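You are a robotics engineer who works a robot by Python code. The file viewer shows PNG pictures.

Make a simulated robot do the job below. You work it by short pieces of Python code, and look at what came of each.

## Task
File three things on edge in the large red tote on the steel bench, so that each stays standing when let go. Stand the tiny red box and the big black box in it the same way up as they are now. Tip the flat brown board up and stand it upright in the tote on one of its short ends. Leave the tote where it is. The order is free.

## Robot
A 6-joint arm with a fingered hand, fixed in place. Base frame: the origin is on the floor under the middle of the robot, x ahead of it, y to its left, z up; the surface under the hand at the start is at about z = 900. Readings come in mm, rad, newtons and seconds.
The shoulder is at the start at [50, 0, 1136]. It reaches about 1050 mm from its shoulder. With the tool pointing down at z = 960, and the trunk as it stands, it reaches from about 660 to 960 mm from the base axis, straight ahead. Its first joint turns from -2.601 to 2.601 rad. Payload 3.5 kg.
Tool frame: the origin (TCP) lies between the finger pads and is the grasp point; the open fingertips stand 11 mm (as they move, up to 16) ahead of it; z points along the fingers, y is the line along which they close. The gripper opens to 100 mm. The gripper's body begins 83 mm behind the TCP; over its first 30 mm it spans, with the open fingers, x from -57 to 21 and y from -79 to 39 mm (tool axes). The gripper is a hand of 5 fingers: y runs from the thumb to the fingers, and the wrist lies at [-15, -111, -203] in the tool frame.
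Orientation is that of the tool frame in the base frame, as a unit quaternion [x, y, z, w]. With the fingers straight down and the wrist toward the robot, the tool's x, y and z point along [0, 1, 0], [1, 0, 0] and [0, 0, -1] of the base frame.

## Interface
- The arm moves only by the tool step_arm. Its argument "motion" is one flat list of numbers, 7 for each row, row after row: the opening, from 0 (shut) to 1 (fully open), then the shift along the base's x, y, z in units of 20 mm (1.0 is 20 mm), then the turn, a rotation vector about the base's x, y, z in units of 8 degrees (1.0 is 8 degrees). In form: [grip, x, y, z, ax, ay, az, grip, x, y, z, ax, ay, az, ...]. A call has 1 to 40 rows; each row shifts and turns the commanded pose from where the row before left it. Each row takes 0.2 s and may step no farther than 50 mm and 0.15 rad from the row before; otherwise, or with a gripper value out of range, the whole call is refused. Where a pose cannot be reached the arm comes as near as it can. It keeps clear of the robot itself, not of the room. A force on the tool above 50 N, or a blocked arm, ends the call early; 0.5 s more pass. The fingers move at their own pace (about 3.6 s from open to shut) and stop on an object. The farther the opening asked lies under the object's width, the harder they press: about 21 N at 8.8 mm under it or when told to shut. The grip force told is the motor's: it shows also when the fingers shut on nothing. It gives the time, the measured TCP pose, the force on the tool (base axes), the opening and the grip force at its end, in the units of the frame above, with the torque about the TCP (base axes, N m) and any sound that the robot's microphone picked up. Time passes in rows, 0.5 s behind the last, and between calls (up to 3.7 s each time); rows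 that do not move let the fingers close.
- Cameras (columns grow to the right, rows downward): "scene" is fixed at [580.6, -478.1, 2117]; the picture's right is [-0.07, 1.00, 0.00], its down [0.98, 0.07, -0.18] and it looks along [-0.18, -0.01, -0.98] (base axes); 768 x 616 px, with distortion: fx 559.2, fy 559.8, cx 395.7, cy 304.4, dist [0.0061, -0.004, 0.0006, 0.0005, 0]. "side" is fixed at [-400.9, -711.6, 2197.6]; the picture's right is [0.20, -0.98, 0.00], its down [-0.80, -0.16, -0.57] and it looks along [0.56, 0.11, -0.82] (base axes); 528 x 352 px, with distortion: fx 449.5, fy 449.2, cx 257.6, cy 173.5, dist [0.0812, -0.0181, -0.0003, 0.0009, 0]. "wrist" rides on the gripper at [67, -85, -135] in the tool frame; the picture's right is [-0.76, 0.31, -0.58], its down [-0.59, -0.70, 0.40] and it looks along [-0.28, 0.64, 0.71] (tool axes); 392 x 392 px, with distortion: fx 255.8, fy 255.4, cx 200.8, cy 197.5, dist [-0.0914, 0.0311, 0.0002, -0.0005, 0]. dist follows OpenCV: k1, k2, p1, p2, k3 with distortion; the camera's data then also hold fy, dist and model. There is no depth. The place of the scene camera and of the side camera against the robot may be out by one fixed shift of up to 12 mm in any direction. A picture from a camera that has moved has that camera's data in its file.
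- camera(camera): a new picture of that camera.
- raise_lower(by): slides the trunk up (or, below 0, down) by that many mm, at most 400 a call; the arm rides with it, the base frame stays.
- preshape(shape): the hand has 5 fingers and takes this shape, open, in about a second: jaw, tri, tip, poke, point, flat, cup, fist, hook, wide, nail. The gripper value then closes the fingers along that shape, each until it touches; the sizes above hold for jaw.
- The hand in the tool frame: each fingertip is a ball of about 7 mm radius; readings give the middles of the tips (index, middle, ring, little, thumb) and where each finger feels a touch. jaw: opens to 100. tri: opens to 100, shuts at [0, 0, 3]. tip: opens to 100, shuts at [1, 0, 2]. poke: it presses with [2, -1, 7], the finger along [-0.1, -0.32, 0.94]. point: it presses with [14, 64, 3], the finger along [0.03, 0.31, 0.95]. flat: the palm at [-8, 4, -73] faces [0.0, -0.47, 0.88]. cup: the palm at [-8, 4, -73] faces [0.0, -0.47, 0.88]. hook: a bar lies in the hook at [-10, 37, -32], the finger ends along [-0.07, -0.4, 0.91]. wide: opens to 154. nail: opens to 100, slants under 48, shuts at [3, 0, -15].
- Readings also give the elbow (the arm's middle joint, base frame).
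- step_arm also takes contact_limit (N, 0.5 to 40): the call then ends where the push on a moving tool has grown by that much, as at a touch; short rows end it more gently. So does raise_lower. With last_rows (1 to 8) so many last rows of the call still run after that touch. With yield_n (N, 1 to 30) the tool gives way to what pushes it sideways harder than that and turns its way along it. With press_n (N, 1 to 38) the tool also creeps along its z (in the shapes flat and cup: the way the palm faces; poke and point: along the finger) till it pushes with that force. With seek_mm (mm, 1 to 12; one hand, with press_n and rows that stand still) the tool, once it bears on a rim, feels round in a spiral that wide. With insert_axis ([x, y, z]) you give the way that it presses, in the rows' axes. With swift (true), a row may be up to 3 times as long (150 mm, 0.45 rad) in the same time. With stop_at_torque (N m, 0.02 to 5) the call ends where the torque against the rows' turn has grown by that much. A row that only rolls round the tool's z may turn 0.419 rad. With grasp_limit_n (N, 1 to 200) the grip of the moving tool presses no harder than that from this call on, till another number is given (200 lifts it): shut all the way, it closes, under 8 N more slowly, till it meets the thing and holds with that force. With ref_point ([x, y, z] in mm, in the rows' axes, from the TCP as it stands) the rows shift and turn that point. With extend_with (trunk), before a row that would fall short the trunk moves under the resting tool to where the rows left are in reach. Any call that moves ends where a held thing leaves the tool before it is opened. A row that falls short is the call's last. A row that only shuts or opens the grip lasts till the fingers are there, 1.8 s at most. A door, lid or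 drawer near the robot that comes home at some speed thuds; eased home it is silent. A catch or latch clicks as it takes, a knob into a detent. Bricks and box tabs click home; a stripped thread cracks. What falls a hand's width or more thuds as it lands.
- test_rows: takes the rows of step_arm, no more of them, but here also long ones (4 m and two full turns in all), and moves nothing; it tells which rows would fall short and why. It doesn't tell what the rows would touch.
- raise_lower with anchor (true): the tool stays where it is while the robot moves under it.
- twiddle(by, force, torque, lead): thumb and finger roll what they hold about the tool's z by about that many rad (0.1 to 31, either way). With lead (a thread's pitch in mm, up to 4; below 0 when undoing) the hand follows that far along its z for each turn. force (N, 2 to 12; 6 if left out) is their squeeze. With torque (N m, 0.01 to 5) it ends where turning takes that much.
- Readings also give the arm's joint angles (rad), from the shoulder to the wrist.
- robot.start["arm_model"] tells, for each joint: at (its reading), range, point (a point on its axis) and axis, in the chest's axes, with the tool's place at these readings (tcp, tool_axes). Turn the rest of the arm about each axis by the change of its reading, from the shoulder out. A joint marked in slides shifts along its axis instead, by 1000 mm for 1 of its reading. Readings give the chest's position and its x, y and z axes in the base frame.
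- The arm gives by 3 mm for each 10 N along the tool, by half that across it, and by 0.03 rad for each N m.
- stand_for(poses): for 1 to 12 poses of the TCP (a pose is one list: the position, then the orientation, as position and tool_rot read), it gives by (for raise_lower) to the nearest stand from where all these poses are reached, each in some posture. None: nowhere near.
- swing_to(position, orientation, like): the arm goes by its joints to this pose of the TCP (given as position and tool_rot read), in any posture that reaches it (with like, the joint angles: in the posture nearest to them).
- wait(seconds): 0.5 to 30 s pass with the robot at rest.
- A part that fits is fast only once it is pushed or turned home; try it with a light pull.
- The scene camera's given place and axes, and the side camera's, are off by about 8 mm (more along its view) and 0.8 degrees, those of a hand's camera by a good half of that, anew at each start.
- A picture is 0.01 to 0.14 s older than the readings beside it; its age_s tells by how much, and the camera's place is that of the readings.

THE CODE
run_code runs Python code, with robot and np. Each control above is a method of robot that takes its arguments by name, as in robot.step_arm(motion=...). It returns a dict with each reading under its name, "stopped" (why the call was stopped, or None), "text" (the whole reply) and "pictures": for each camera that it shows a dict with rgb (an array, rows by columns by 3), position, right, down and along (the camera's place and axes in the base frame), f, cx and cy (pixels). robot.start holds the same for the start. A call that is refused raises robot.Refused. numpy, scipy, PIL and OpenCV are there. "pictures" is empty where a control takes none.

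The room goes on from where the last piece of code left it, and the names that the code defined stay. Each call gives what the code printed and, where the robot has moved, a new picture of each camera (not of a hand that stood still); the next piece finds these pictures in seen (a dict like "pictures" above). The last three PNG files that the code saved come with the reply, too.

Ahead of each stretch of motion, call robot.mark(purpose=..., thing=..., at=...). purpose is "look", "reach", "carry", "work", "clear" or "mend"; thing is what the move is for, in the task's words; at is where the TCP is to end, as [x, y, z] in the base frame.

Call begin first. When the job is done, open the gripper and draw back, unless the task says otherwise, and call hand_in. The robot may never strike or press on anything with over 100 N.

Request:
begin()

```text
The code runs in /workdir/runs/start0.
clock: 0.0
position: [497.9, -303.9, 1280.3]
tool_rot: [0.707, 0.707, 0.001, 0.0]
force: [0.9, 1.2, 0.1]
moment: [0.01, 0.0, 0.0]
opening: 99.9
grip_force: 0.1
shape: jaw
fingertips: [[6.1, 54.7, 0.4], [-11.2, 56.6, 3.4], [-27.8, 57.0, -0.2], [-42.6, 52.6, -21.0], [0.1, -58.2, 3.1]]
joint angles: [0.757, 2.213, 0.0, 0.099, 0.429, -1.7, -0.586]
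elbow: [330.8, -262.9, 1421.5]
trunk travel left (down, up): [-631.0, 79.0]
chest position: [-1.3, -0.0, 1135.0]
chest axes: [[1.0, 0.0, 0.0011], [0.0, 1.0, 0.0001], [-0.0011, -0.0001, 1.0]]
at 0 s; pictures: scene, wrist, side
```

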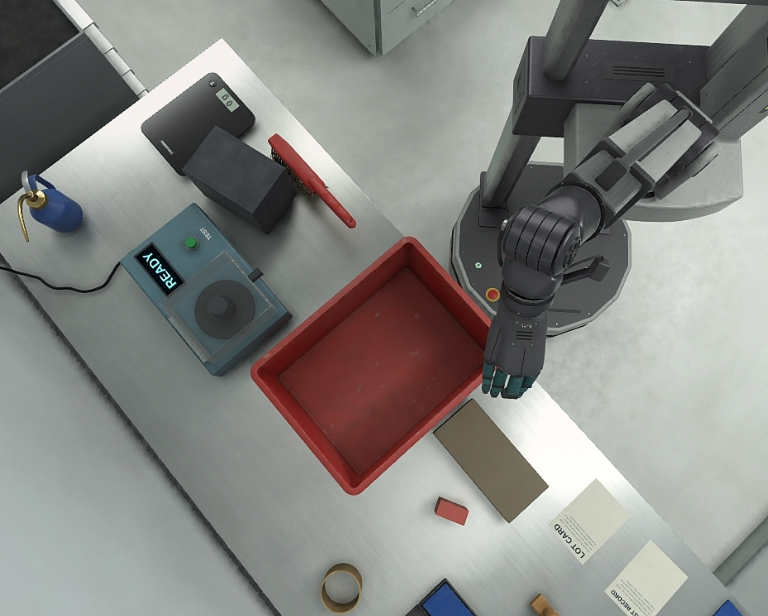

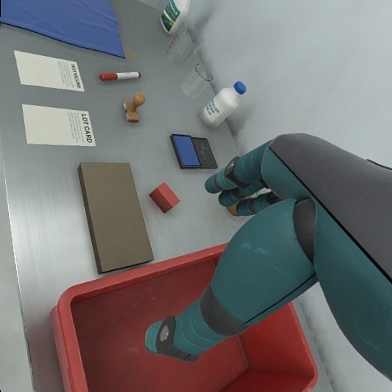

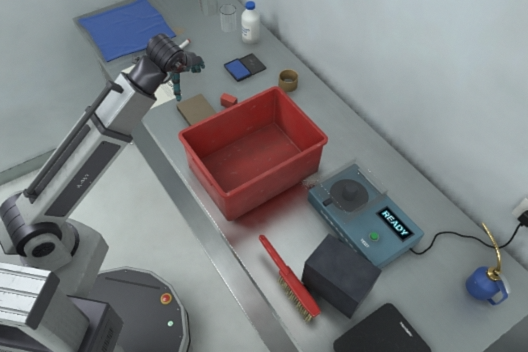

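```python
import numpy as np, cv2
from PIL import Image
s=robot.start
print(s.keys())
for k,v in s.items():
    if k not in('pictures',): print(k,':',v)
for c,p in s['pictures'].items():
    print(c,{k:(v if k!='rgb' else v.shape) for k,v in p.items()})
    Image.fromarray(p['rgb']).save(f'start_{c}.png')
```

```text
dict_keys(['stopped', 'text', 'clock', 'position', 'tool_rot', 'force', 'moment', 'opening', 'grip_force', 'shape', 'fingertips', 'joint angles', 'elbow', 'trunk travel left (down, up)', 'chest position', 'chest axes', 'pictures', 'arm_model'])
stopped : None
text : clock: 0.0
position: [497.9, -303.9, 1280.3]
tool_rot: [0.707, 0.707, 0.001, 0.0]
force: [0.9, 1.2, 0.1]
moment: [0.01, 0.0, 0.0]
opening: 99.9
grip_force: 0.1
shape: jaw
fingertips: [[6.1, 54.7, 0.4], [-11.2, 56.6, 3.4], [-27.8, 57.0, -0.2], [-42.6, 52.6, -21.0], [0.1, -58.2, 3.1]]
joint angles: [0.757, 2.213, 0.0, 0.099, 0.429, -1.7, -0.586]
elbow: [330.8, -262.9, 1421.5]
trunk travel left (down, up): [-631.0, 79.0]
chest position: [-1.3, -0.0, 1135.0]
chest axes: [[1.0, 0.0, 0.0011], [0.0, 1.0, 0.0001], [-0.0011, -0.0001, 1.0]]
clock : 0.0
position : [497.9, -303.9, 1280.3]
tool_rot : [0.707, 0.707, 0.001, 0.0]
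force : [0.9, 1.2, 0.1]
moment : [0.01, 0.0, 0.0]
opening : 99.9
grip_force : 0.1
shape : jaw
fingertips : [[6.1, 54.7, 0.4], [-11.2, 56.6, 3.4], [-27.8, 57.0, -0.2], [-42.6, 52.6, -21.0], [0.1, -58.2, 3.1]]
joint angles : [0.757, 2.213, 0.0, 0.099, 0.429, -1.7, -0.586]
elbow : [330.8, -262.9, 1421.5]
trunk travel left (down, up) : [-631.0, 79.0]
chest position : [-1.3, -0.0, 1135.0]
chest axes : [[1.0, 0.0, 0.0011], [0.0, 1.0, 0.0001], [-0.0011, -0.0001, 1.0]]
arm_model : {'at': [0.7566, 2.21395, 0.0, 0.09913, 0.42953, -1.69995, -0.58713], 'range': [[-2.56563, 2.56563], [0.66323, 2.40855], [0.0, 0.0], [0.0, 0.33161], [-2.86234, 2.86234], [-2.00713, 2.00713], [-3.00197, 3.00197]], 'point': [[51.1, 0.1, -129.7], [51.2, 0.1, 0.3], [260.9, -197.7, 215.9], [330.3, -263.1, 287.3], [330.3, -263.1, 287.3], [388.6, -318.0, 347.2], [427.6, -318.1, 295.2]], 'axis': [[-0.0011, -0.0001, -1.0], [-0.6865, -0.7272, 0.0008], [0.0, 0.0, 0.0], [0.5826, -0.5493, 0.5991], [0.5826, -0.5493, 0.5991], [-0.4429, -0.8326, -0.3328], [0.6009, -0.0001, -0.7994]], 'slides': [False, False, False, True, False, False, False], 'tcp': [499.5, -303.1, 144.1], 'tool_axes': [[0.0001, 1.0, -0.0001], [1.0, -0.0001, -0.0012], [-0.0012, -0.0001, -1.0]]}
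scene {'position': array([ 580.6, -478.1, 2117. ]), 'right': array([-0.0704,  0.9975,  0.    ]), 'down': array([ 0.9804,  0.0692, -0.1845]), 'along': array([-0.184 , -0.013 , -0.9828]), 'f': 559.2, 'cx': 395.7, 'cy': 304.4, 'fy': 559.8, 'dist': array([ 0.0061, -0.004 ,  0.0006,  0.0005,  0.    ]), 'model': 'radial', 'age_s': 0.116, 'rgb': (616, 768, 3)}
wrist {'position': array([ 411.9, -234.5, 1414.3]), 'right': array([ 0.3059, -0.757 ,  0.5773]), 'down': array([-0.7026, -0.5887, -0.3997]), 'along': array([ 0.6424, -0.2833, -0.712 ]), 'f': 255.8, 'cx': 200.8, 'cy': 197.5, 'fy': 255.4, 'dist': array([-0.0914,  0.0311,  0.0002, -0.0005,  0.    ]), 'model': 'radial', 'age_s': 0.136, 'rgb': (392, 392, 3)}
side {'position': array([-400.9, -711.6, 2197.6]), 'right': array([ 0.1954, -0.9807,  0.    ]), 'down': array([-0.8033, -0.1601, -0.5736]), 'along': array([ 0.5626,  0.1121, -0.8191]), 'f': 449.5, 'cx': 257.6, 'cy': 173.5, 'fy': 449.2, 'dist': array([ 0.0812, -0.0181, -0.0003,  0.0009,  0.    ]), 'model': 'radial', 'age_s': 0.127, 'rgb': (352, 528, 3)}
at 0 s; pictures: start_scene.png, start_wrist.png, start_side.png
```

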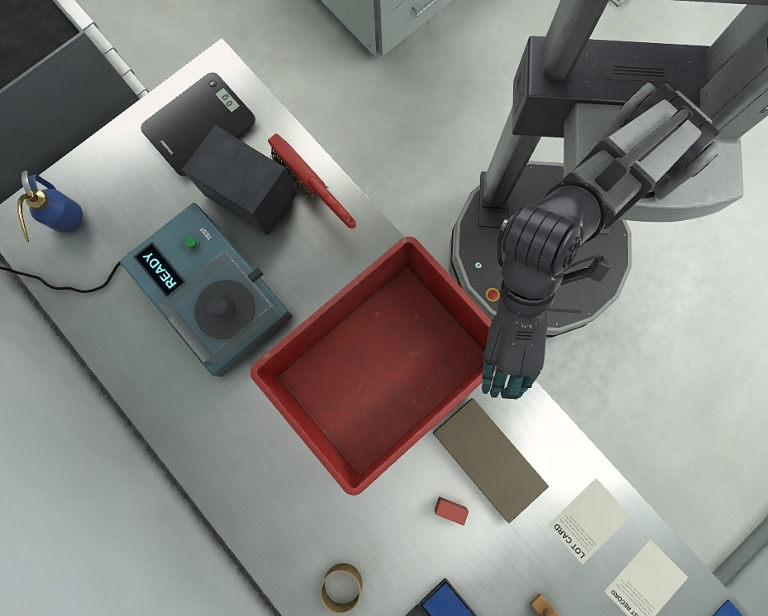

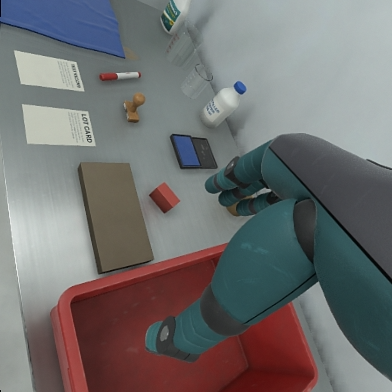

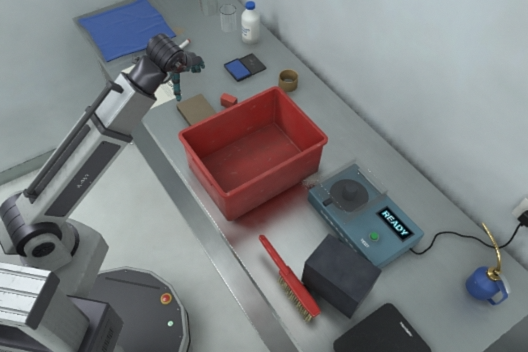

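```python
def avg(cam,n=6):
    ps=[robot.camera(camera=cam)['pictures'][cam] for _ in range(n)]
    p=dict(ps[-1]); p['rgb']=np.mean([q['rgb'].astype(float) for q in ps],0).round().astype(np.uint8); return p
P0={c:avg(c) for c in('scene','side','wrist')}
def crop(p,x0,y0,x1,y1,k,name,gamma=1.0,grid=10,pts=None,lines=None):
    im=p['rgb'][y0:y1,x0:x1].astype(float)/255
    im=(im**gamma*255).astype(np.uint8)
    im=cv2.resize(im,None,fx=k,fy=k,interpolation=cv2.INTER_CUBIC).copy()
    def T(u,v): return (int(round((u-x0+.5)*k-.5)),int(round((v-y0+.5)*k-.5)))
    for x in range((x0//grid+1)*grid,x1,grid):
        X=T(x,0)[0]; cv2.line(im,(X,0),(X,7),(255,255,0),1); cv2.putText(im,str(x),(X-12,19),0,.35,(255,255,0),1)
    for y in range((y0//grid+1)*grid,y1,grid):
        Y=T(0,y)[1]; cv2.line(im,(0,Y),(7,Y),(255,255,0),1); cv2.putText(im,str(y),(9,Y+4),0,.35,(255,255,0),1)
    for x in range((x0//grid+1)*grid,x1,grid):
        for y in range((y0//grid+1)*grid,y1,grid):
            cv2.circle(im,T(x,y),1,(255,255,0),-1)
    if pts is not None:
        for u,v in pts: cv2.circle(im,T(u,v),3,(0,255,0),1)
    if lines is not None:
        for a,b in lines: cv2.line(im,T(*a),T(*b),(0,255,0),1,cv2.LINE_AA)
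    Image.fromarray(im).save(name)
crop(P0['scene'],420,385,560,535,7,'a.png')
crop(P0['scene'],170,110,310,245,7,'b.png',0.6)
crop(P0['wrist'],65,150,195,285,7,'c.png',0.8)
```

```text
at 0 s; pictures: a.png, b.png, c.png
```

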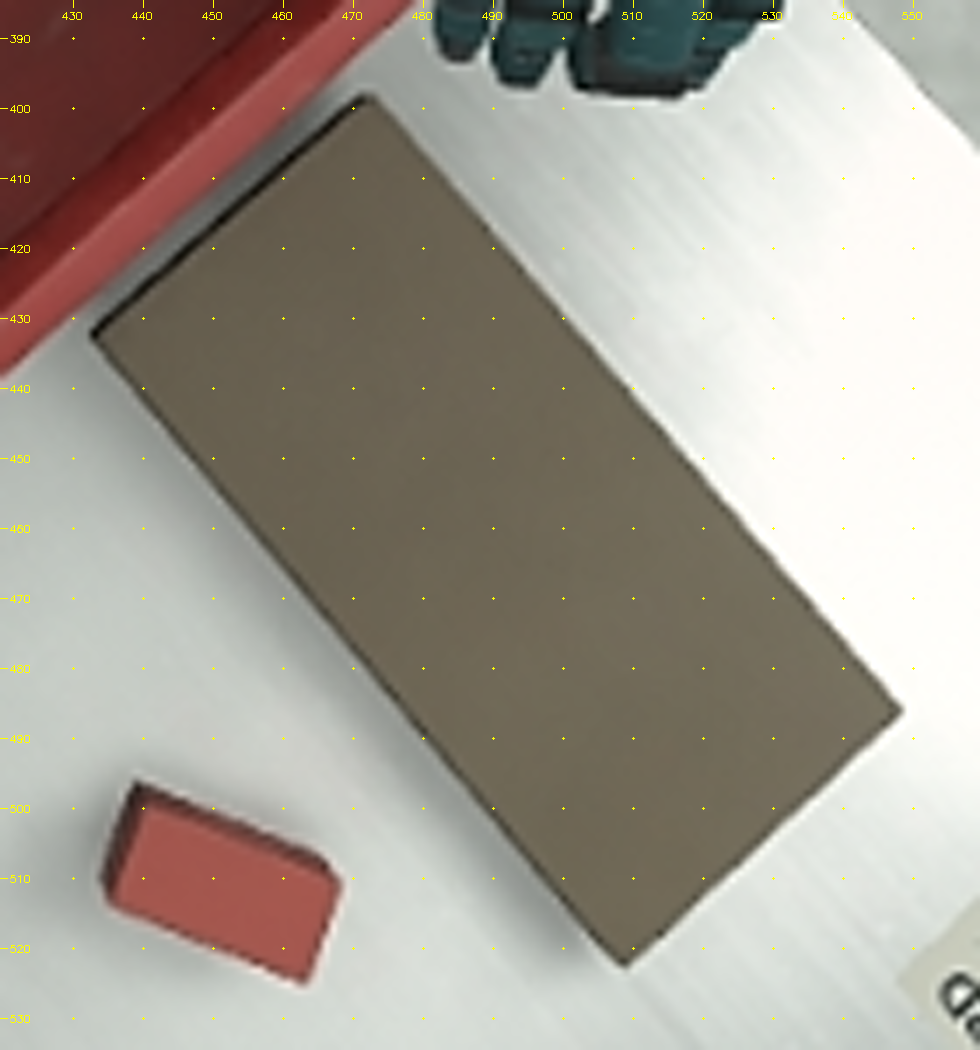

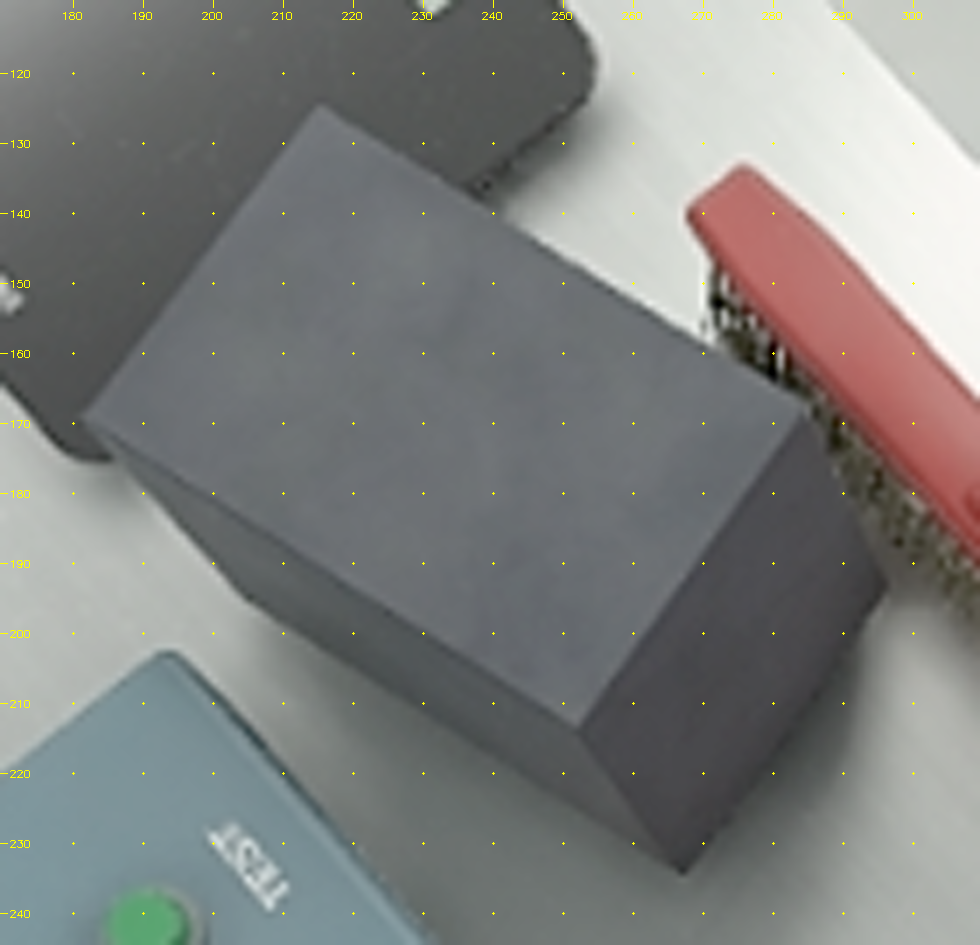

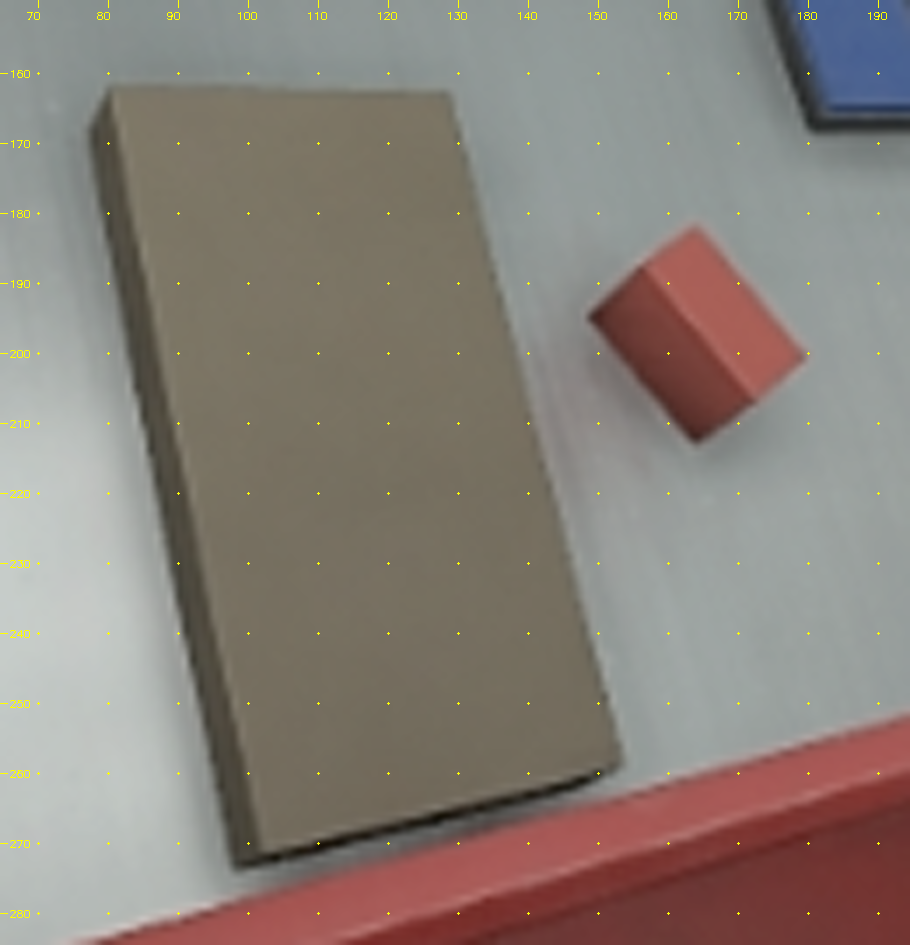

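```python
crop(P0['side'],160,55,340,230,6,'a.png',0.8)
crop(P0['side'],250,220,400,330,7,'b.png',0.6)
crop(P0['scene'],240,225,520,505,4,'c.png',0.6,grid=20)
```

```text
at 0 s; pictures: a.png, b.png, c.png
```

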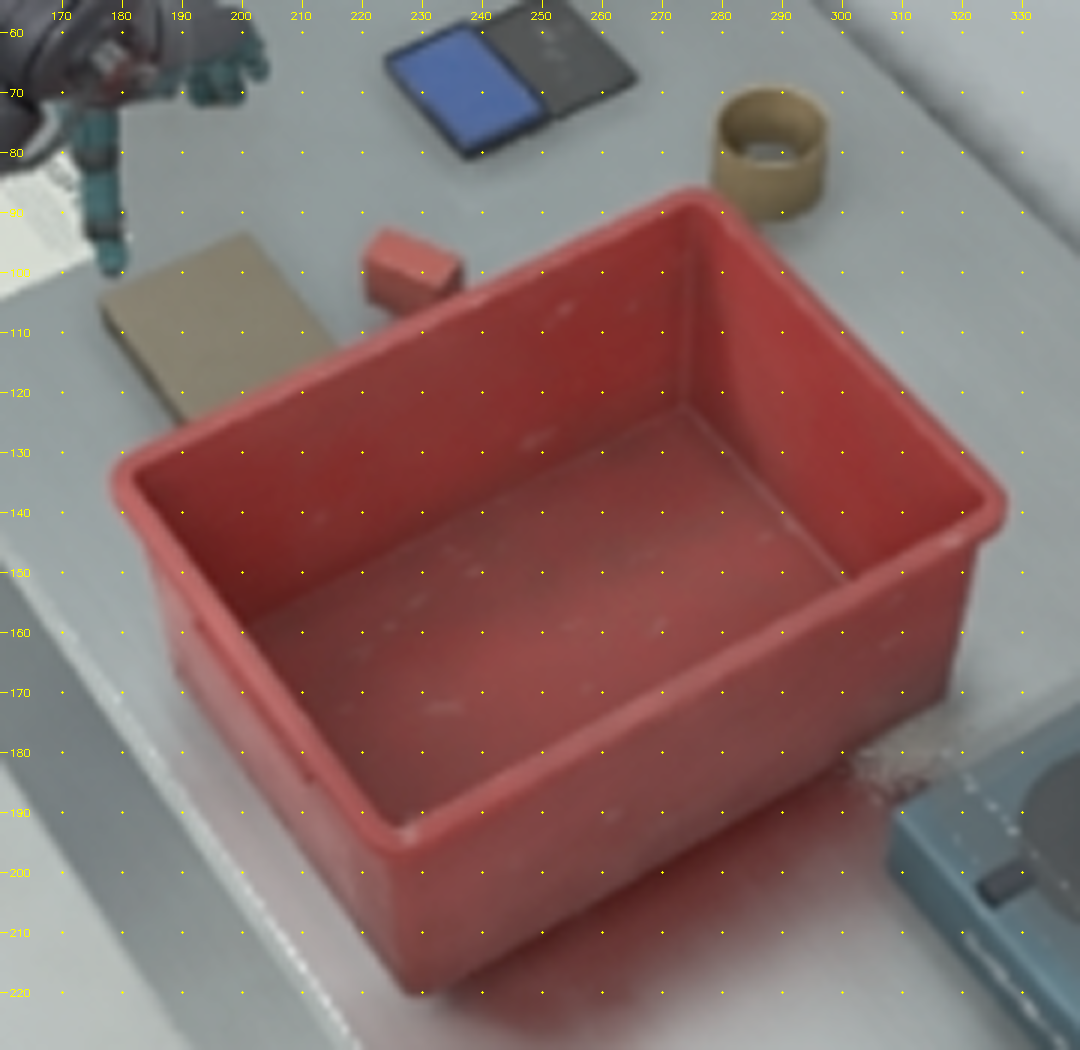

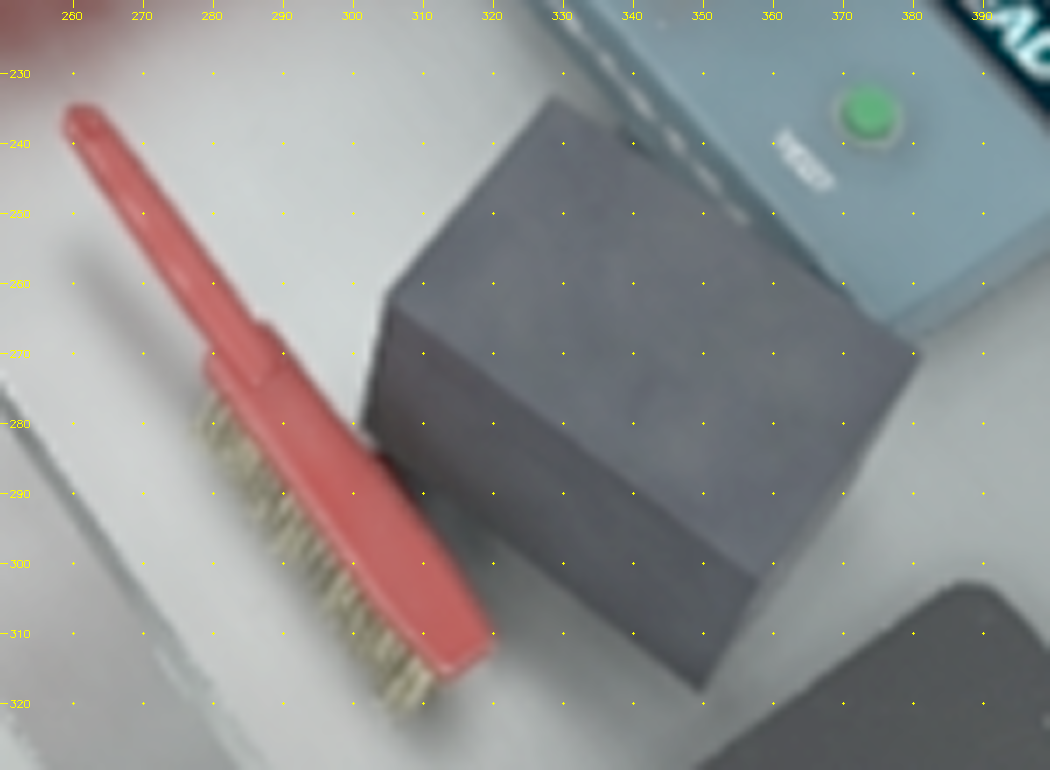

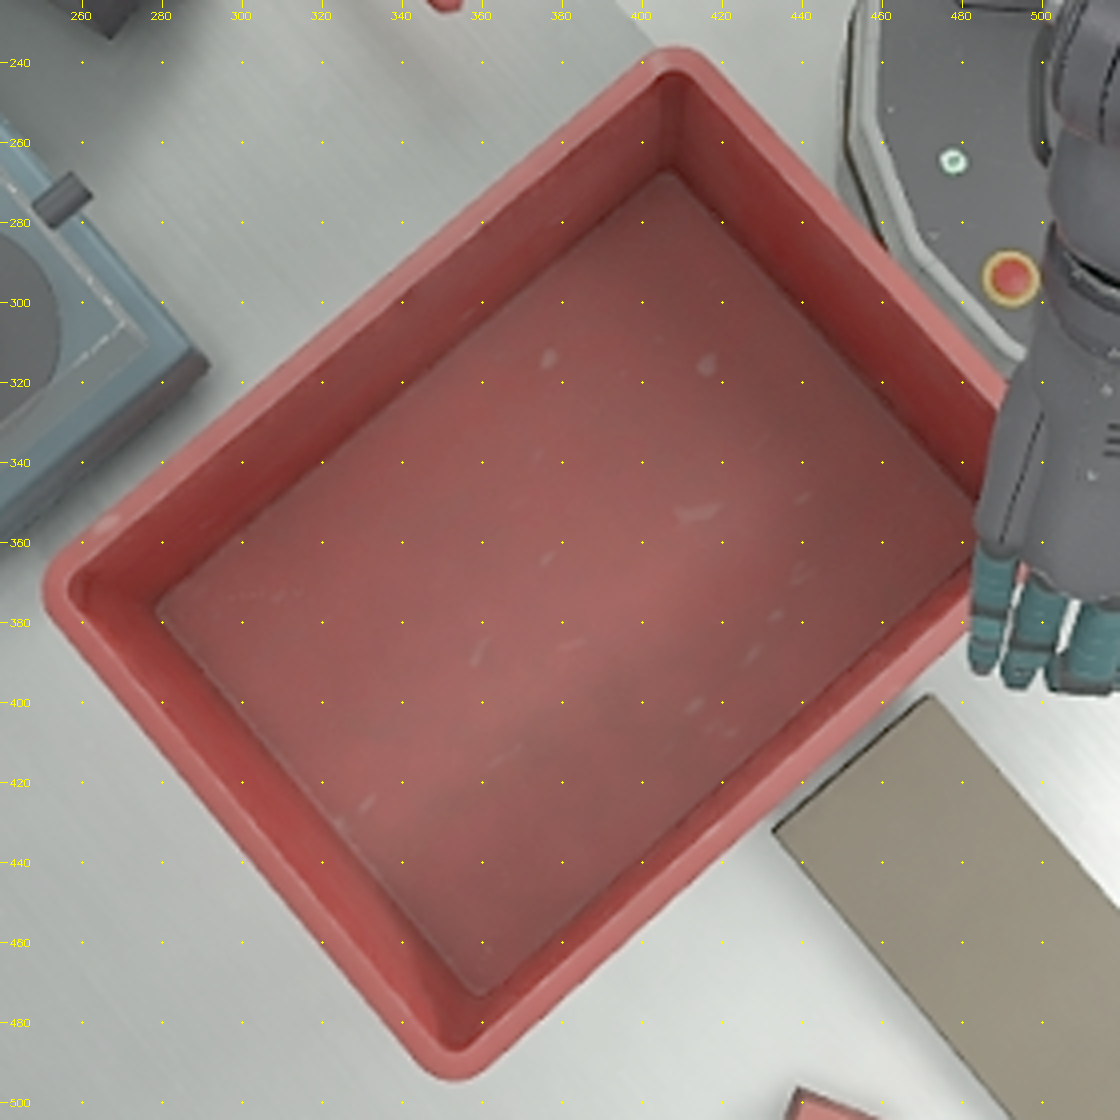

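```python
crop(P0['wrist'],0,35,230,185,5,'a.png',0.8)
crop(P0['scene'],400,465,700,616,4,'b.png',1.5)
crop(P0['wrist'],40,150,330,392,4,'c.png',0.6,grid=20)
```

```text
at 0 s; pictures: a.png, b.png, c.png
```

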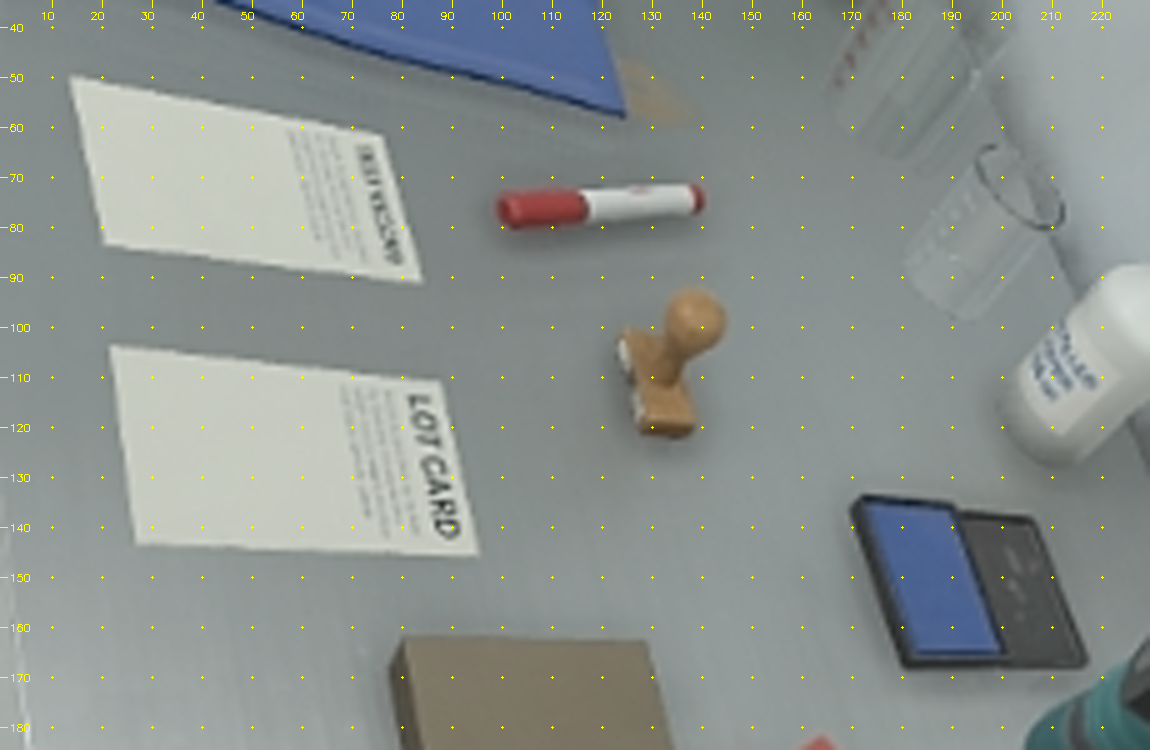

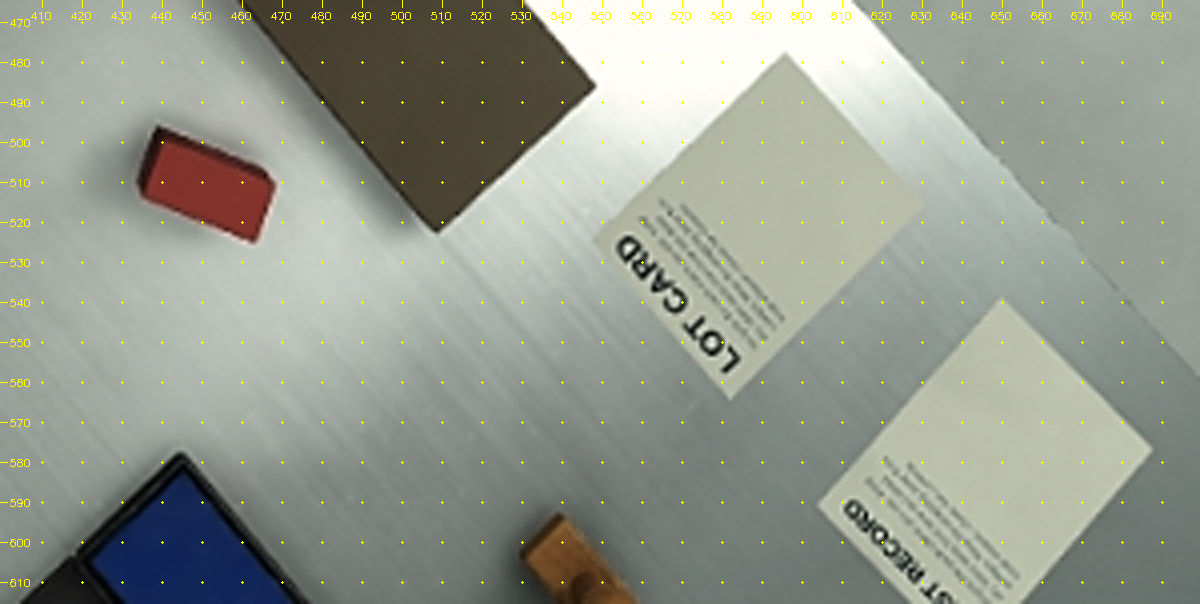

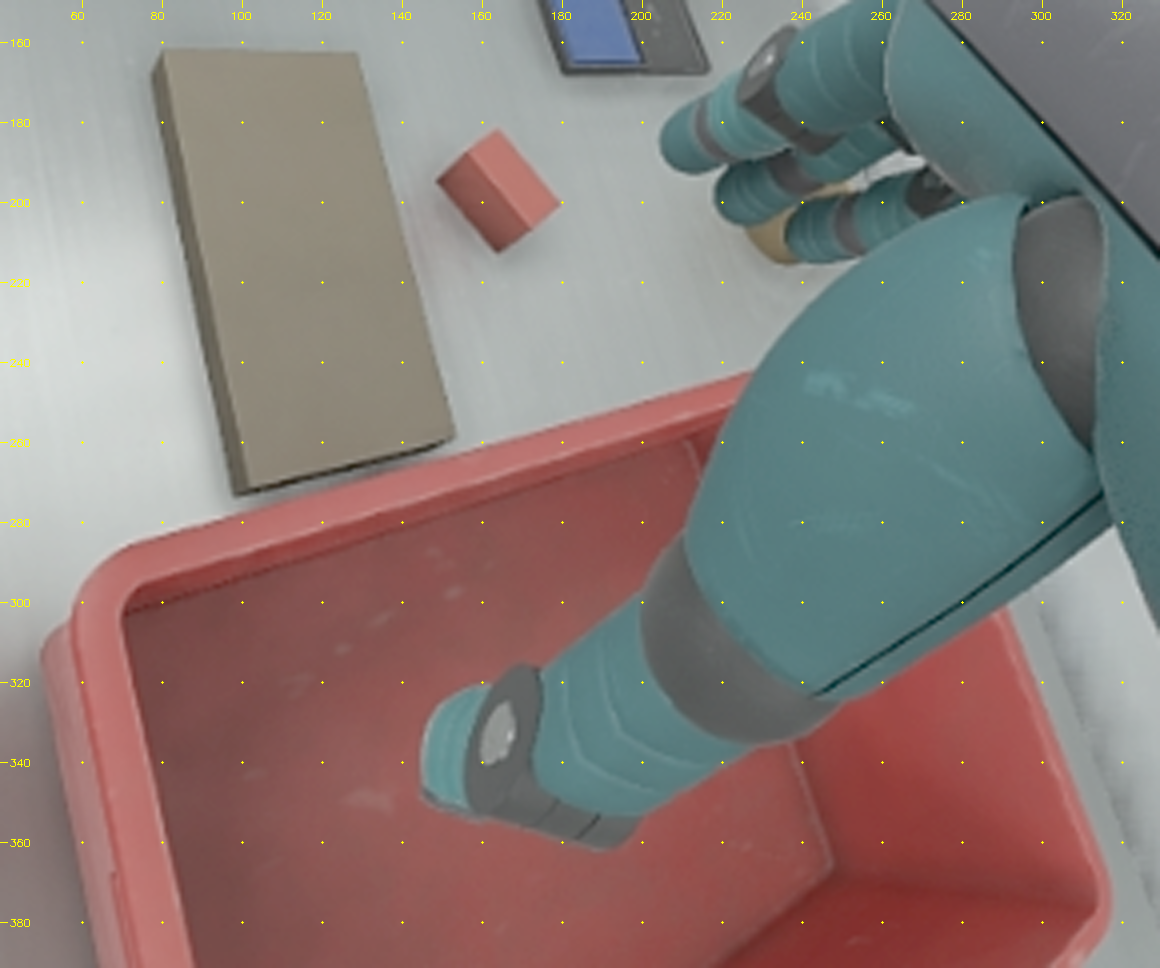

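```python
from scipy.spatial.transform import Rotation as Rot
from scipy.optimize import least_squares
np.set_printoptions(precision=2,suppress=True,linewidth=160)
def camRT(p):
    R=np.array([p['right'],p['down'],p['along']],float).T
    U,_,Vt=np.linalg.svd(R); return U@Vt,np.array(p['position'],float)
def corr(p,d):
    R,t=camRT(p); return R@Rot.from_rotvec(d[3:]).as_matrix(), t+R@d[:3]
def proj(p,X,d=np.zeros(6)):
    R,t=corr(p,d); Xc=(np.atleast_2d(X)-t)@R
    x,y=Xc[:,0]/Xc[:,2],Xc[:,1]/Xc[:,2]; k1,k2,p1,p2,k3=p['dist']; r2=x*x+y*y
    g=1+k1*r2+k2*r2**2+k3*r2**3
    xd=x*g+2*p1*x*y+p2*(r2+2*x*x); yd=y*g+p1*(r2+2*y*y)+2*p2*x*y
    return np.c_[p['f']*xd+p['cx'],p['fy']*yd+p['cy']]
def ray(p,uv,d=np.zeros(6)):
    R,t=corr(p,d); K=np.array([[p['f'],0,p['cx']],[0,p['fy'],p['cy']],[0,0,1]])
    n=cv2.undistortPoints(np.array([[uv]],float),K,np.array(p['dist'],float))[0,0]
    v=R@np.r_[n,1]; return t,v/np.linalg.norm(v)
def onz(p,uv,z,d=np.zeros(6)):
    t,v=ray(p,uv,d); return t+v*(z-t[2])/v[2]
def px(c,X,Y): return (c[0]+(X+.5)/c[2]-.5,c[1]+(Y+.5)/c[2]-.5)
OBS=[]
def add(view,c,d,s=0.5):
    for k,v in d.items(): OBS.append((view,k,px(c,*v),s))
VIEWS={'scene':('scene',P0['scene']),'side':('side',P0['side']),'w0':('wrist',P0['wrist'])}
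add('scene',(420,385,7),{'bd0t':(370,93),'bd1t':(904,710),'bd2t':(625,968),'bd3t':(93,338),'rd0t':(141,800),'rd1t':(343,880),'rd2t':(306,986),'rd3t':(107,905),'rd0b':(135,779),'rd1b':(326,857),'rd3b':(99,882)})
add('w0',(65,150,7),{'bd1t':(110,87),'bd2t':(451,93),'bd3t':(623,765),'bd0t':(263,853),'bd0b':(234,870),'bd1b':(89,130),'rd1t':(641,265),'rd2t':(696,224),'rd3t':(808,357),'rd0t':(755,402),'rd1b':(586,316),'rd0b':(697,445)})
add('side',(160,55,6),{'bd1t':(98,300),'bd2t':(245,231),'bd1b':(101,322),'rd2t':(385,228),'rd1t':(362,259),'rd0t':(441,284),'rd3t':(463,254),'rd1b':(367,298),'ink1':(468,148),'ink2':(545,112),'f3':(688,405)},0.7)
add('scene',(170,110,7),{'bk0t':(320,103),'bk1t':(806,406),'bk2t':(580,730),'bk3t':(82,415),'bk1b':(888,585),'bk2b':(684,876),'bk3b':(243,597),'btn':(150,922)})
add('side',(250,220,7),{'bk2t':(553,95),'bk3t':(924,353),'bk0t':(759,583),'bk1t':(388,293),'bk0b':(702,694),'bk1b':(362,425),'btn':(868,110)})
add('w0',(0,35,5),{'c1':(135,543),'c2':(109,345),'c3':(440,381),'c4':(480,555),'c5':(104,244),'c6':(69,75),'c8':(423,283),'ink1':(912,653),'ink2':(1000,653)})
add('scene',(400,465,4),{'c1':(786,52),'c2':(925,208),'c3':(731,400),'c4':(592,240),'c5':(1002,297),'c6':(1153,450),'c8':(818,504),'ink1':(181,468),'ink2':(90,558)})
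add('scene',(240,225,4),{'f2':(153,608),'f3':(482,998)},1.2)
add('w0',(40,150,4),{'f2':(835,868)},1.2)
def tipsW(r):
    R=Rot.from_quat(r['tool_rot']).as_matrix(); return np.array(r['fingertips'])@R.T+np.array(r['position'])
T0=tipsW(s)
FIX={'i0':T0[0],'m0':T0[1],'r0':T0[2],'th0':T0[4]}
print('tips in wrist',proj(P0['wrist'],T0)); print('tips side',proj(P0['side'],T0)); print('tips scene',proj(P0['scene'],T0))
print([px((40,150,4),*a) for a in[(688,143),(743,196),(812,232),(465,755)]],px((160,55,6),112,260))
for v,k,uv,sg in OBS:
    if v=='scene': print(k,onz(P0['scene'],uv,900))
```

```text
tips in wrist [[217.63 187.6 ]
 [231.32 200.08]
 [248.43 209.61]
 [278.86 214.8 ]
 [167.19 337.43]]
tips side [[183.24  69.9 ]
 [189.22  71.08]
 [194.55  70.85]
 [198.25  67.11]
 [173.99  98.12]]
tips scene [[519.01 399.07]
 [506.83 399.57]
 [496.02 398.98]
 [488.36 394.85]
 [516.82 323.46]]
[(211.625, 185.375), (225.375, 198.625), (242.625, 207.625), (155.875, 338.375)] (178.25, 97.91666666666666)
bd0t [ 544.42 -315.64  900.  ]
bd1t [ 713.87 -149.12  900.  ]
bd2t [ 792.44 -229.58  900.  ]
bd3t [ 623.44 -396.09  900.  ]
rd0t [ 755.59 -374.21  900.  ]
rd1t [ 773.82 -313.44  900.  ]
rd2t [ 804.15 -322.94  900.  ]
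rd3t [ 785.78 -382.59  900.  ]
rd0b [ 749.79 -376.31  900.  ]
rd1b [ 767.73 -318.74  900.  ]
rd3b [ 779.52 -385.31  900.  ]
bk0t [ -47.68 -948.66  900.  ]
bk1t [  48.86 -773.9   900.  ]
bk2t [ 166.08 -835.4   900.  ]
bk3t [   68.93 -1012.78   900.  ]
bk1b [ 109.3  -740.33  900.  ]
bk2b [ 212.99 -795.97  900.  ]
bk3b [ 128.35 -951.12  900.  ]
btn [ 240.51 -966.29  900.  ]
c1 [690.   -50.77 900.  ]
c2 [762.18  20.81 900.  ]
c3 [861.94 -78.15 900.  ]
c4 [ 790.16 -149.94  900.  ]
c5 [802.63  59.67 900.  ]
c6 [870.16 134.59 900.  ]
c8 [907.75 -34.14 900.  ]
ink1 [ 914.   -355.02  900.  ]
ink2 [ 959.09 -398.35  900.  ]
f2 [ 528.88 -737.09  900.  ]
f3 [ 718.14 -543.12  900.  ]
at 0 s; pictures: none, as the robot has not moved
```

```python
OBS+= [('w0','i0',(213,185),2),('w0','m0',(226.5,198),2),('w0','r0',(244,207.5),2),('w0','th0',(159,338),3),('side','th0',(178.2,98),1)]
def boxpt(b,zt,i,top):
    x,y,a,L,W,H=b; sx,sy=[(-1,1),(1,1),(1,-1),(-1,-1)][i]
    u=np.array([np.cos(a),np.sin(a)]);v=np.array([-u[1],u[0]])
    return np.r_[np.array([x,y])+sx*L/2*u+sy*W/2*v, zt+(H if top else 0)]
B0={'bd':[668,-272,.78,235,110,20],'rd':[780,-350,1.28,62,30,35],'bk':[160,-850,1.07,175,115,140]}
def BA(zprior=(900,8),verbose=True):
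    free=sorted({k for v,k,uv,sg in OBS if k[:2] not in B0 and k not in FIX})
    init=[]
    for k in free:
        v,_,uv,_=[o for o in OBS if o[1]==k][0]; init+=list(onz(VIEWS[v][1],uv,905))
    x0=np.r_[np.zeros(18),900,B0['bd'],B0['rd'],B0['bk'],init]
    def un(x):
        D={'scene':x[:6],'side':x[6:12],'wrist':x[12:18]};B={'bd':x[19:25],'rd':x[25:31],'bk':x[31:37]}
        F={k:x[37+3*i:40+3*i] for i,k in enumerate(free)}; return D,x[18],B,F
    def res(x):
        D,zt,B,F=un(x); r=[]
        for v,k,uv,sg in OBS:
            X=FIX[k] if k in FIX else F[k] if k in F else boxpt(B[k[:2]],zt,int(k[2]),k[3]=='t')
            c,p=VIEWS[v]; r+=list((proj(p,X,D[c])[0]-uv)/sg)
        for c,(a,b) in {'scene':(9,.009),'side':(9,.009),'wrist':(3,.005)}.items():
            r+=list(D[c][:3]/np.array([a,a,1.3*a]))+list(D[c][3:]/b)
        r.append((zt-zprior[0])/zprior[1])
        for k in F:
            if k[0]=='c': r.append((F[k][2]-zt-.5)/.5)
            if k[0]=='f': r.append((F[k][2]-zt-4)/3)
        return np.array(r)
    o=least_squares(res,x0,x_scale='jac',loss='soft_l1',f_scale=2); D,zt,B,F=un(o.x)
    sd=np.sqrt(np.diag(np.linalg.inv(o.jac.T@o.jac))); Ds,zs,Bs,Fs=un(sd)
    if verbose:
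        print('rms',np.sqrt(np.mean(o.fun**2)),'zt',zt,zs)
        for c in D: print(c,D[c][:3],np.degrees(D[c][3:]))
        for k in B: print(k,B[k],np.degrees(B[k][2]),Bs[k])
        for k in F: print(k,F[k])
        print([(OBS[i//2][:2],round(r,1)) for i,r in enumerate(o.fun[:2*len(OBS)]) if abs(r)>2])
    return D,zt,B,F
D,ZT,B,F=BA()
```

```text
rms 0.42693785132650414 zt 898.3847872797207 4.296116858258878
scene [2.34 8.73 7.69] [-0.27  0.21  0.21]
side [-4.35 -5.91 -6.46] [-0.36 -0.27 -0.03]
wrist [4.07 1.18 1.49] [-0.08 -0.07  0.01]
bd [ 679.41 -271.72    0.77  230.89  109.74   26.45] 44.03697125595604 [2.94 1.76 0.   1.98 1.12 1.54]
rd [ 785.04 -347.28    1.27   59.86   30.32   41.4 ] 72.91818781088487 [3.58 1.98 0.01 0.76 0.71 1.31]
bk [ 133.5  -833.73    1.07  174.77  116.33  138.6 ] 61.15266637327217 [3.65 4.71 0.01 1.53 1.16 2.02]
btn [ 276.24 -921.58  979.79]
c1 [703.2  -46.6  898.84]
c2 [775.1   24.74 898.8 ]
c3 [874.67 -74.42 898.88]
c4 [ 802.92 -146.11  898.9 ]
c5 [816.35  62.9  898.89]
c6 [883.95 137.78 898.89]
c8 [920.69 -31.1  898.9 ]
f2 [ 540.22 -727.59  902.23]
f3 [ 728.96 -537.47  902.06]
ink1 [ 923.53 -350.42  905.68]
ink2 [ 966.62 -394.48  909.26]
[]
at 0 s; pictures: none, as the robot has not moved
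```

```python
def tri(obs):
    A=np.zeros((3,3));b=np.zeros(3);rs=[]
    for v,uv in obs:
        c,p=VIEWS[v];t,d=ray(p,uv,D[c]);M=np.eye(3)-np.outer(d,d);A+=M;b+=M@t;rs.append((t,M))
    X=np.linalg.solve(A,b);return X,[round(float(np.linalg.norm(M@(X-t))),1) for t,M in rs]
cs=(240,225,4);cd=(160,55,6);cw=(40,150,4)
print('inner r1',tri([('scene',px(cs,675,70)),('side',px(cd,400,825))]))
print('inner r2',tri([('scene',px(cs,68,590)),('side',px(cd,985,505)),('w0',px(cw,1095,905))]))
print('inner r3',tri([('scene',px(cs,457,1050)),('side',px(cd,693,205))]))
print('inner r0',tri([('w0',px(cw,128,590)),('side',px(cd,135,478))]))
for n,a in dict(f1=(668,168),f2=(153,608),f3=(482,998)).items(): print(n,onz(P0['scene'],px(cs,*a),903,D['scene']))
for a in[(415,998),(948,700),(175,672)]: print('foot',onz(P0['side'],px(cd,*a),ZT,D['side']))
print('brush end',tri([('scene',(351,223)),('side',px((250,220,7),82,118))]))
print('brush head',tri([('scene',px((170,110,7),715,187)),('side',px((250,220,7),472,660))]))
print('tester corner',tri([('scene',px((170,110,7),167,652)),('side',px((250,220,7),893,335))]))
print('tester latch',tri([('scene',px(cs,62,198)),('side',px(cd,1003,880))]))
for a in[(222,39),(400,232),(548,395),(700,557)]: print('edge',onz(P0['scene'],a,ZT,D['scene']))
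for a in[(10,285),(150,455),(275,605)]: print('back',onz(P0['scene'],a,ZT,D['scene']))
crop(P0['scene'],460,60,768,420,3,'a.png',0.6,grid=20)
crop(P0['side'],0,20,220,290,4,'b.png',0.6,grid=20)
```

```text
inner r1 (array([ 277.89, -469.73, 1079.29]), [1.1, 1.1])
inner r2 (array([ 539.12, -730.82, 1074.72]), [2.7, 1.2, 3.5])
inner r3 (array([ 731.46, -536.67, 1074.58]), [0.3, 0.3])
inner r0 (array([ 470.97, -275.34, 1071.97]), [0.2, 0.2])
f1 [ 280.98 -467.86  903.  ]
f2 [ 540.72 -727.39  903.  ]
f3 [ 728.9  -536.38  903.  ]
foot [ 279.5  -467.71  898.38]
foot [ 535.47 -729.57  898.38]
foot [ 465.59 -276.11  898.38]
brush end (array([ 210.33, -591.34,  969.22]), [0.9, 0.9])
brush head (array([  16.79, -785.63,  952.96]), [0.1, 0.1])
tester corner (array([ 184.38, -938.5 ,  958.01]), [1.9, 1.9])
tester latch (array([ 345.19, -769.79, 1015.56]), [0.8, 0.8])
edge [-252.05 -946.11  898.38]
edge [ 200.77 -487.75  898.38]
edge [ 540.87 -149.05  898.38]
edge [844.27 163.56 898.38]
back [  379.74 -1338.41   898.38]
back [ 719.79 -977.96  898.38]
back [ 990.89 -686.8   898.38]
at 0 s; pictures: a.png, b.png
```

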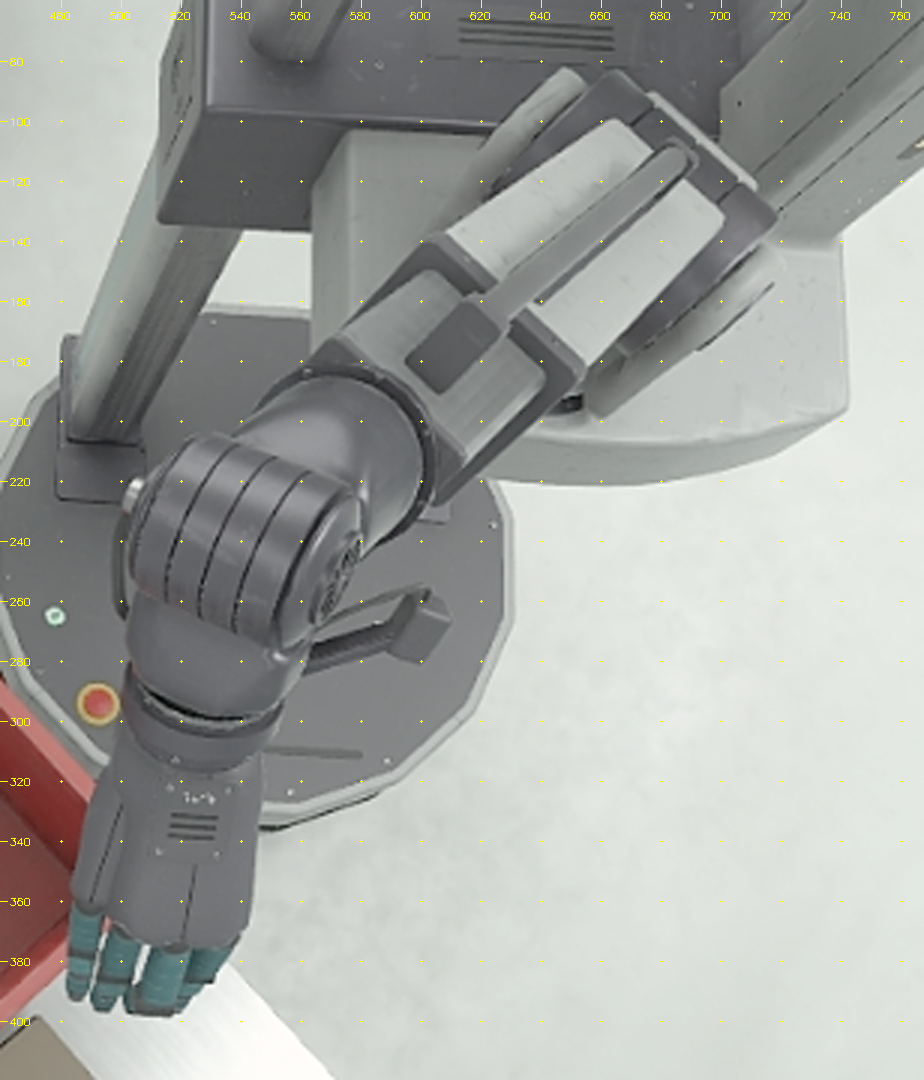

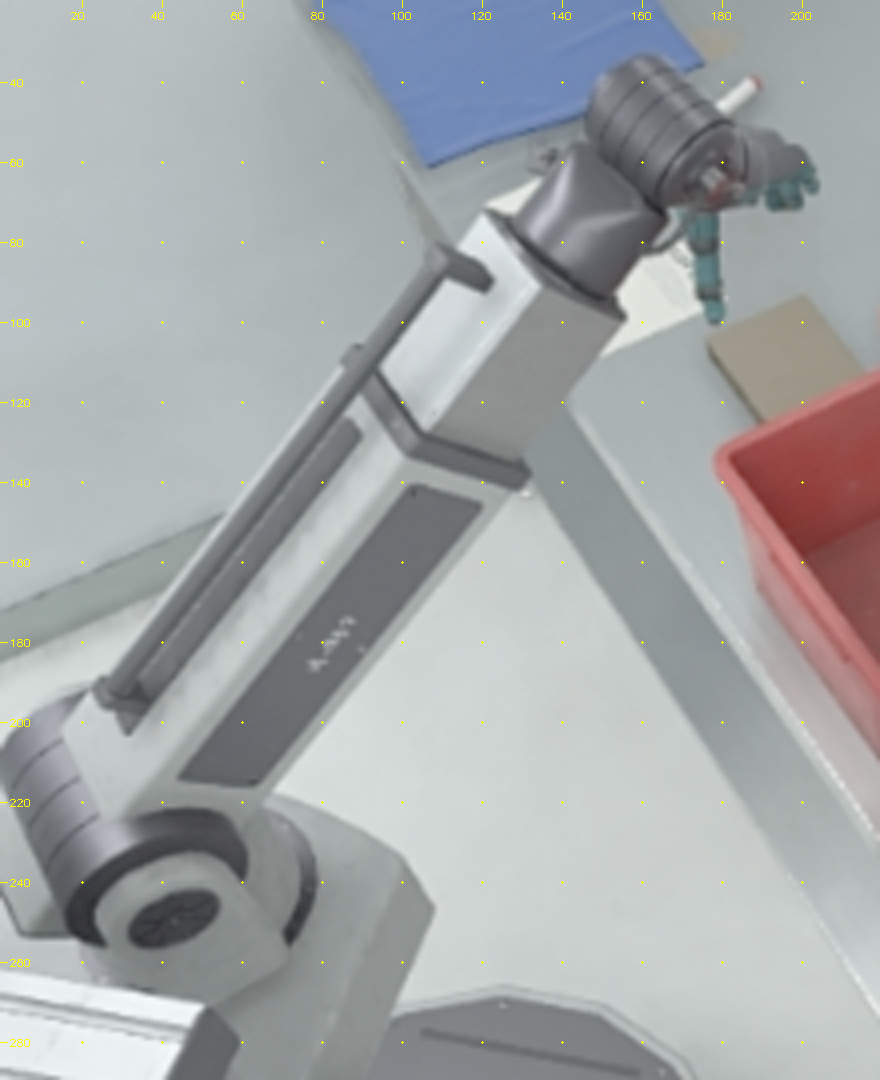

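```python
R0=Rot.from_quat(s['tool_rot']).as_matrix();p0=np.array(s['position'])
def ontoolx(p,r,uv,x):
    R=Rot.from_quat(r['tool_rot']).as_matrix();t,v=ray(p,uv,D['wrist']);t=R.T@(t-np.array(r['position']));v=R.T@v
    return t+v*(x-t[0])/v[0]
for a in[(470,755),(545,760),(610,720),(720,640),(850,470),(1060,300)]: print('thumb',ontoolx(P0['wrist'],s,px(cw,*a),0))
for a in[(690,142),(715,130),(790,90),(860,50)]: print('index',ontoolx(P0['wrist'],s,px(cw,*a),6))
crop(P0['wrist'],135,120,392,392,4,'a.png',0.6,grid=20)
import inspect
print([m for m in dir(robot) if not m.startswith('_')])
```

```text
thumb [  0.   -59.3    5.27]
thumb [  0.   -59.65 -15.1 ]
thumb [  0.   -54.98 -26.51]
thumb [  0.   -46.7  -43.05]
thumb [  0.   -29.01 -57.86]
thumb [  0.   -15.97 -83.45]
index [ 6.   56.82  2.55]
index [ 6.   54.5  -6.45]
index [  6.    49.92 -29.35]
index [  6.    47.22 -46.94]
['Refused', 'start']
at 0 s; pictures: a.png
```

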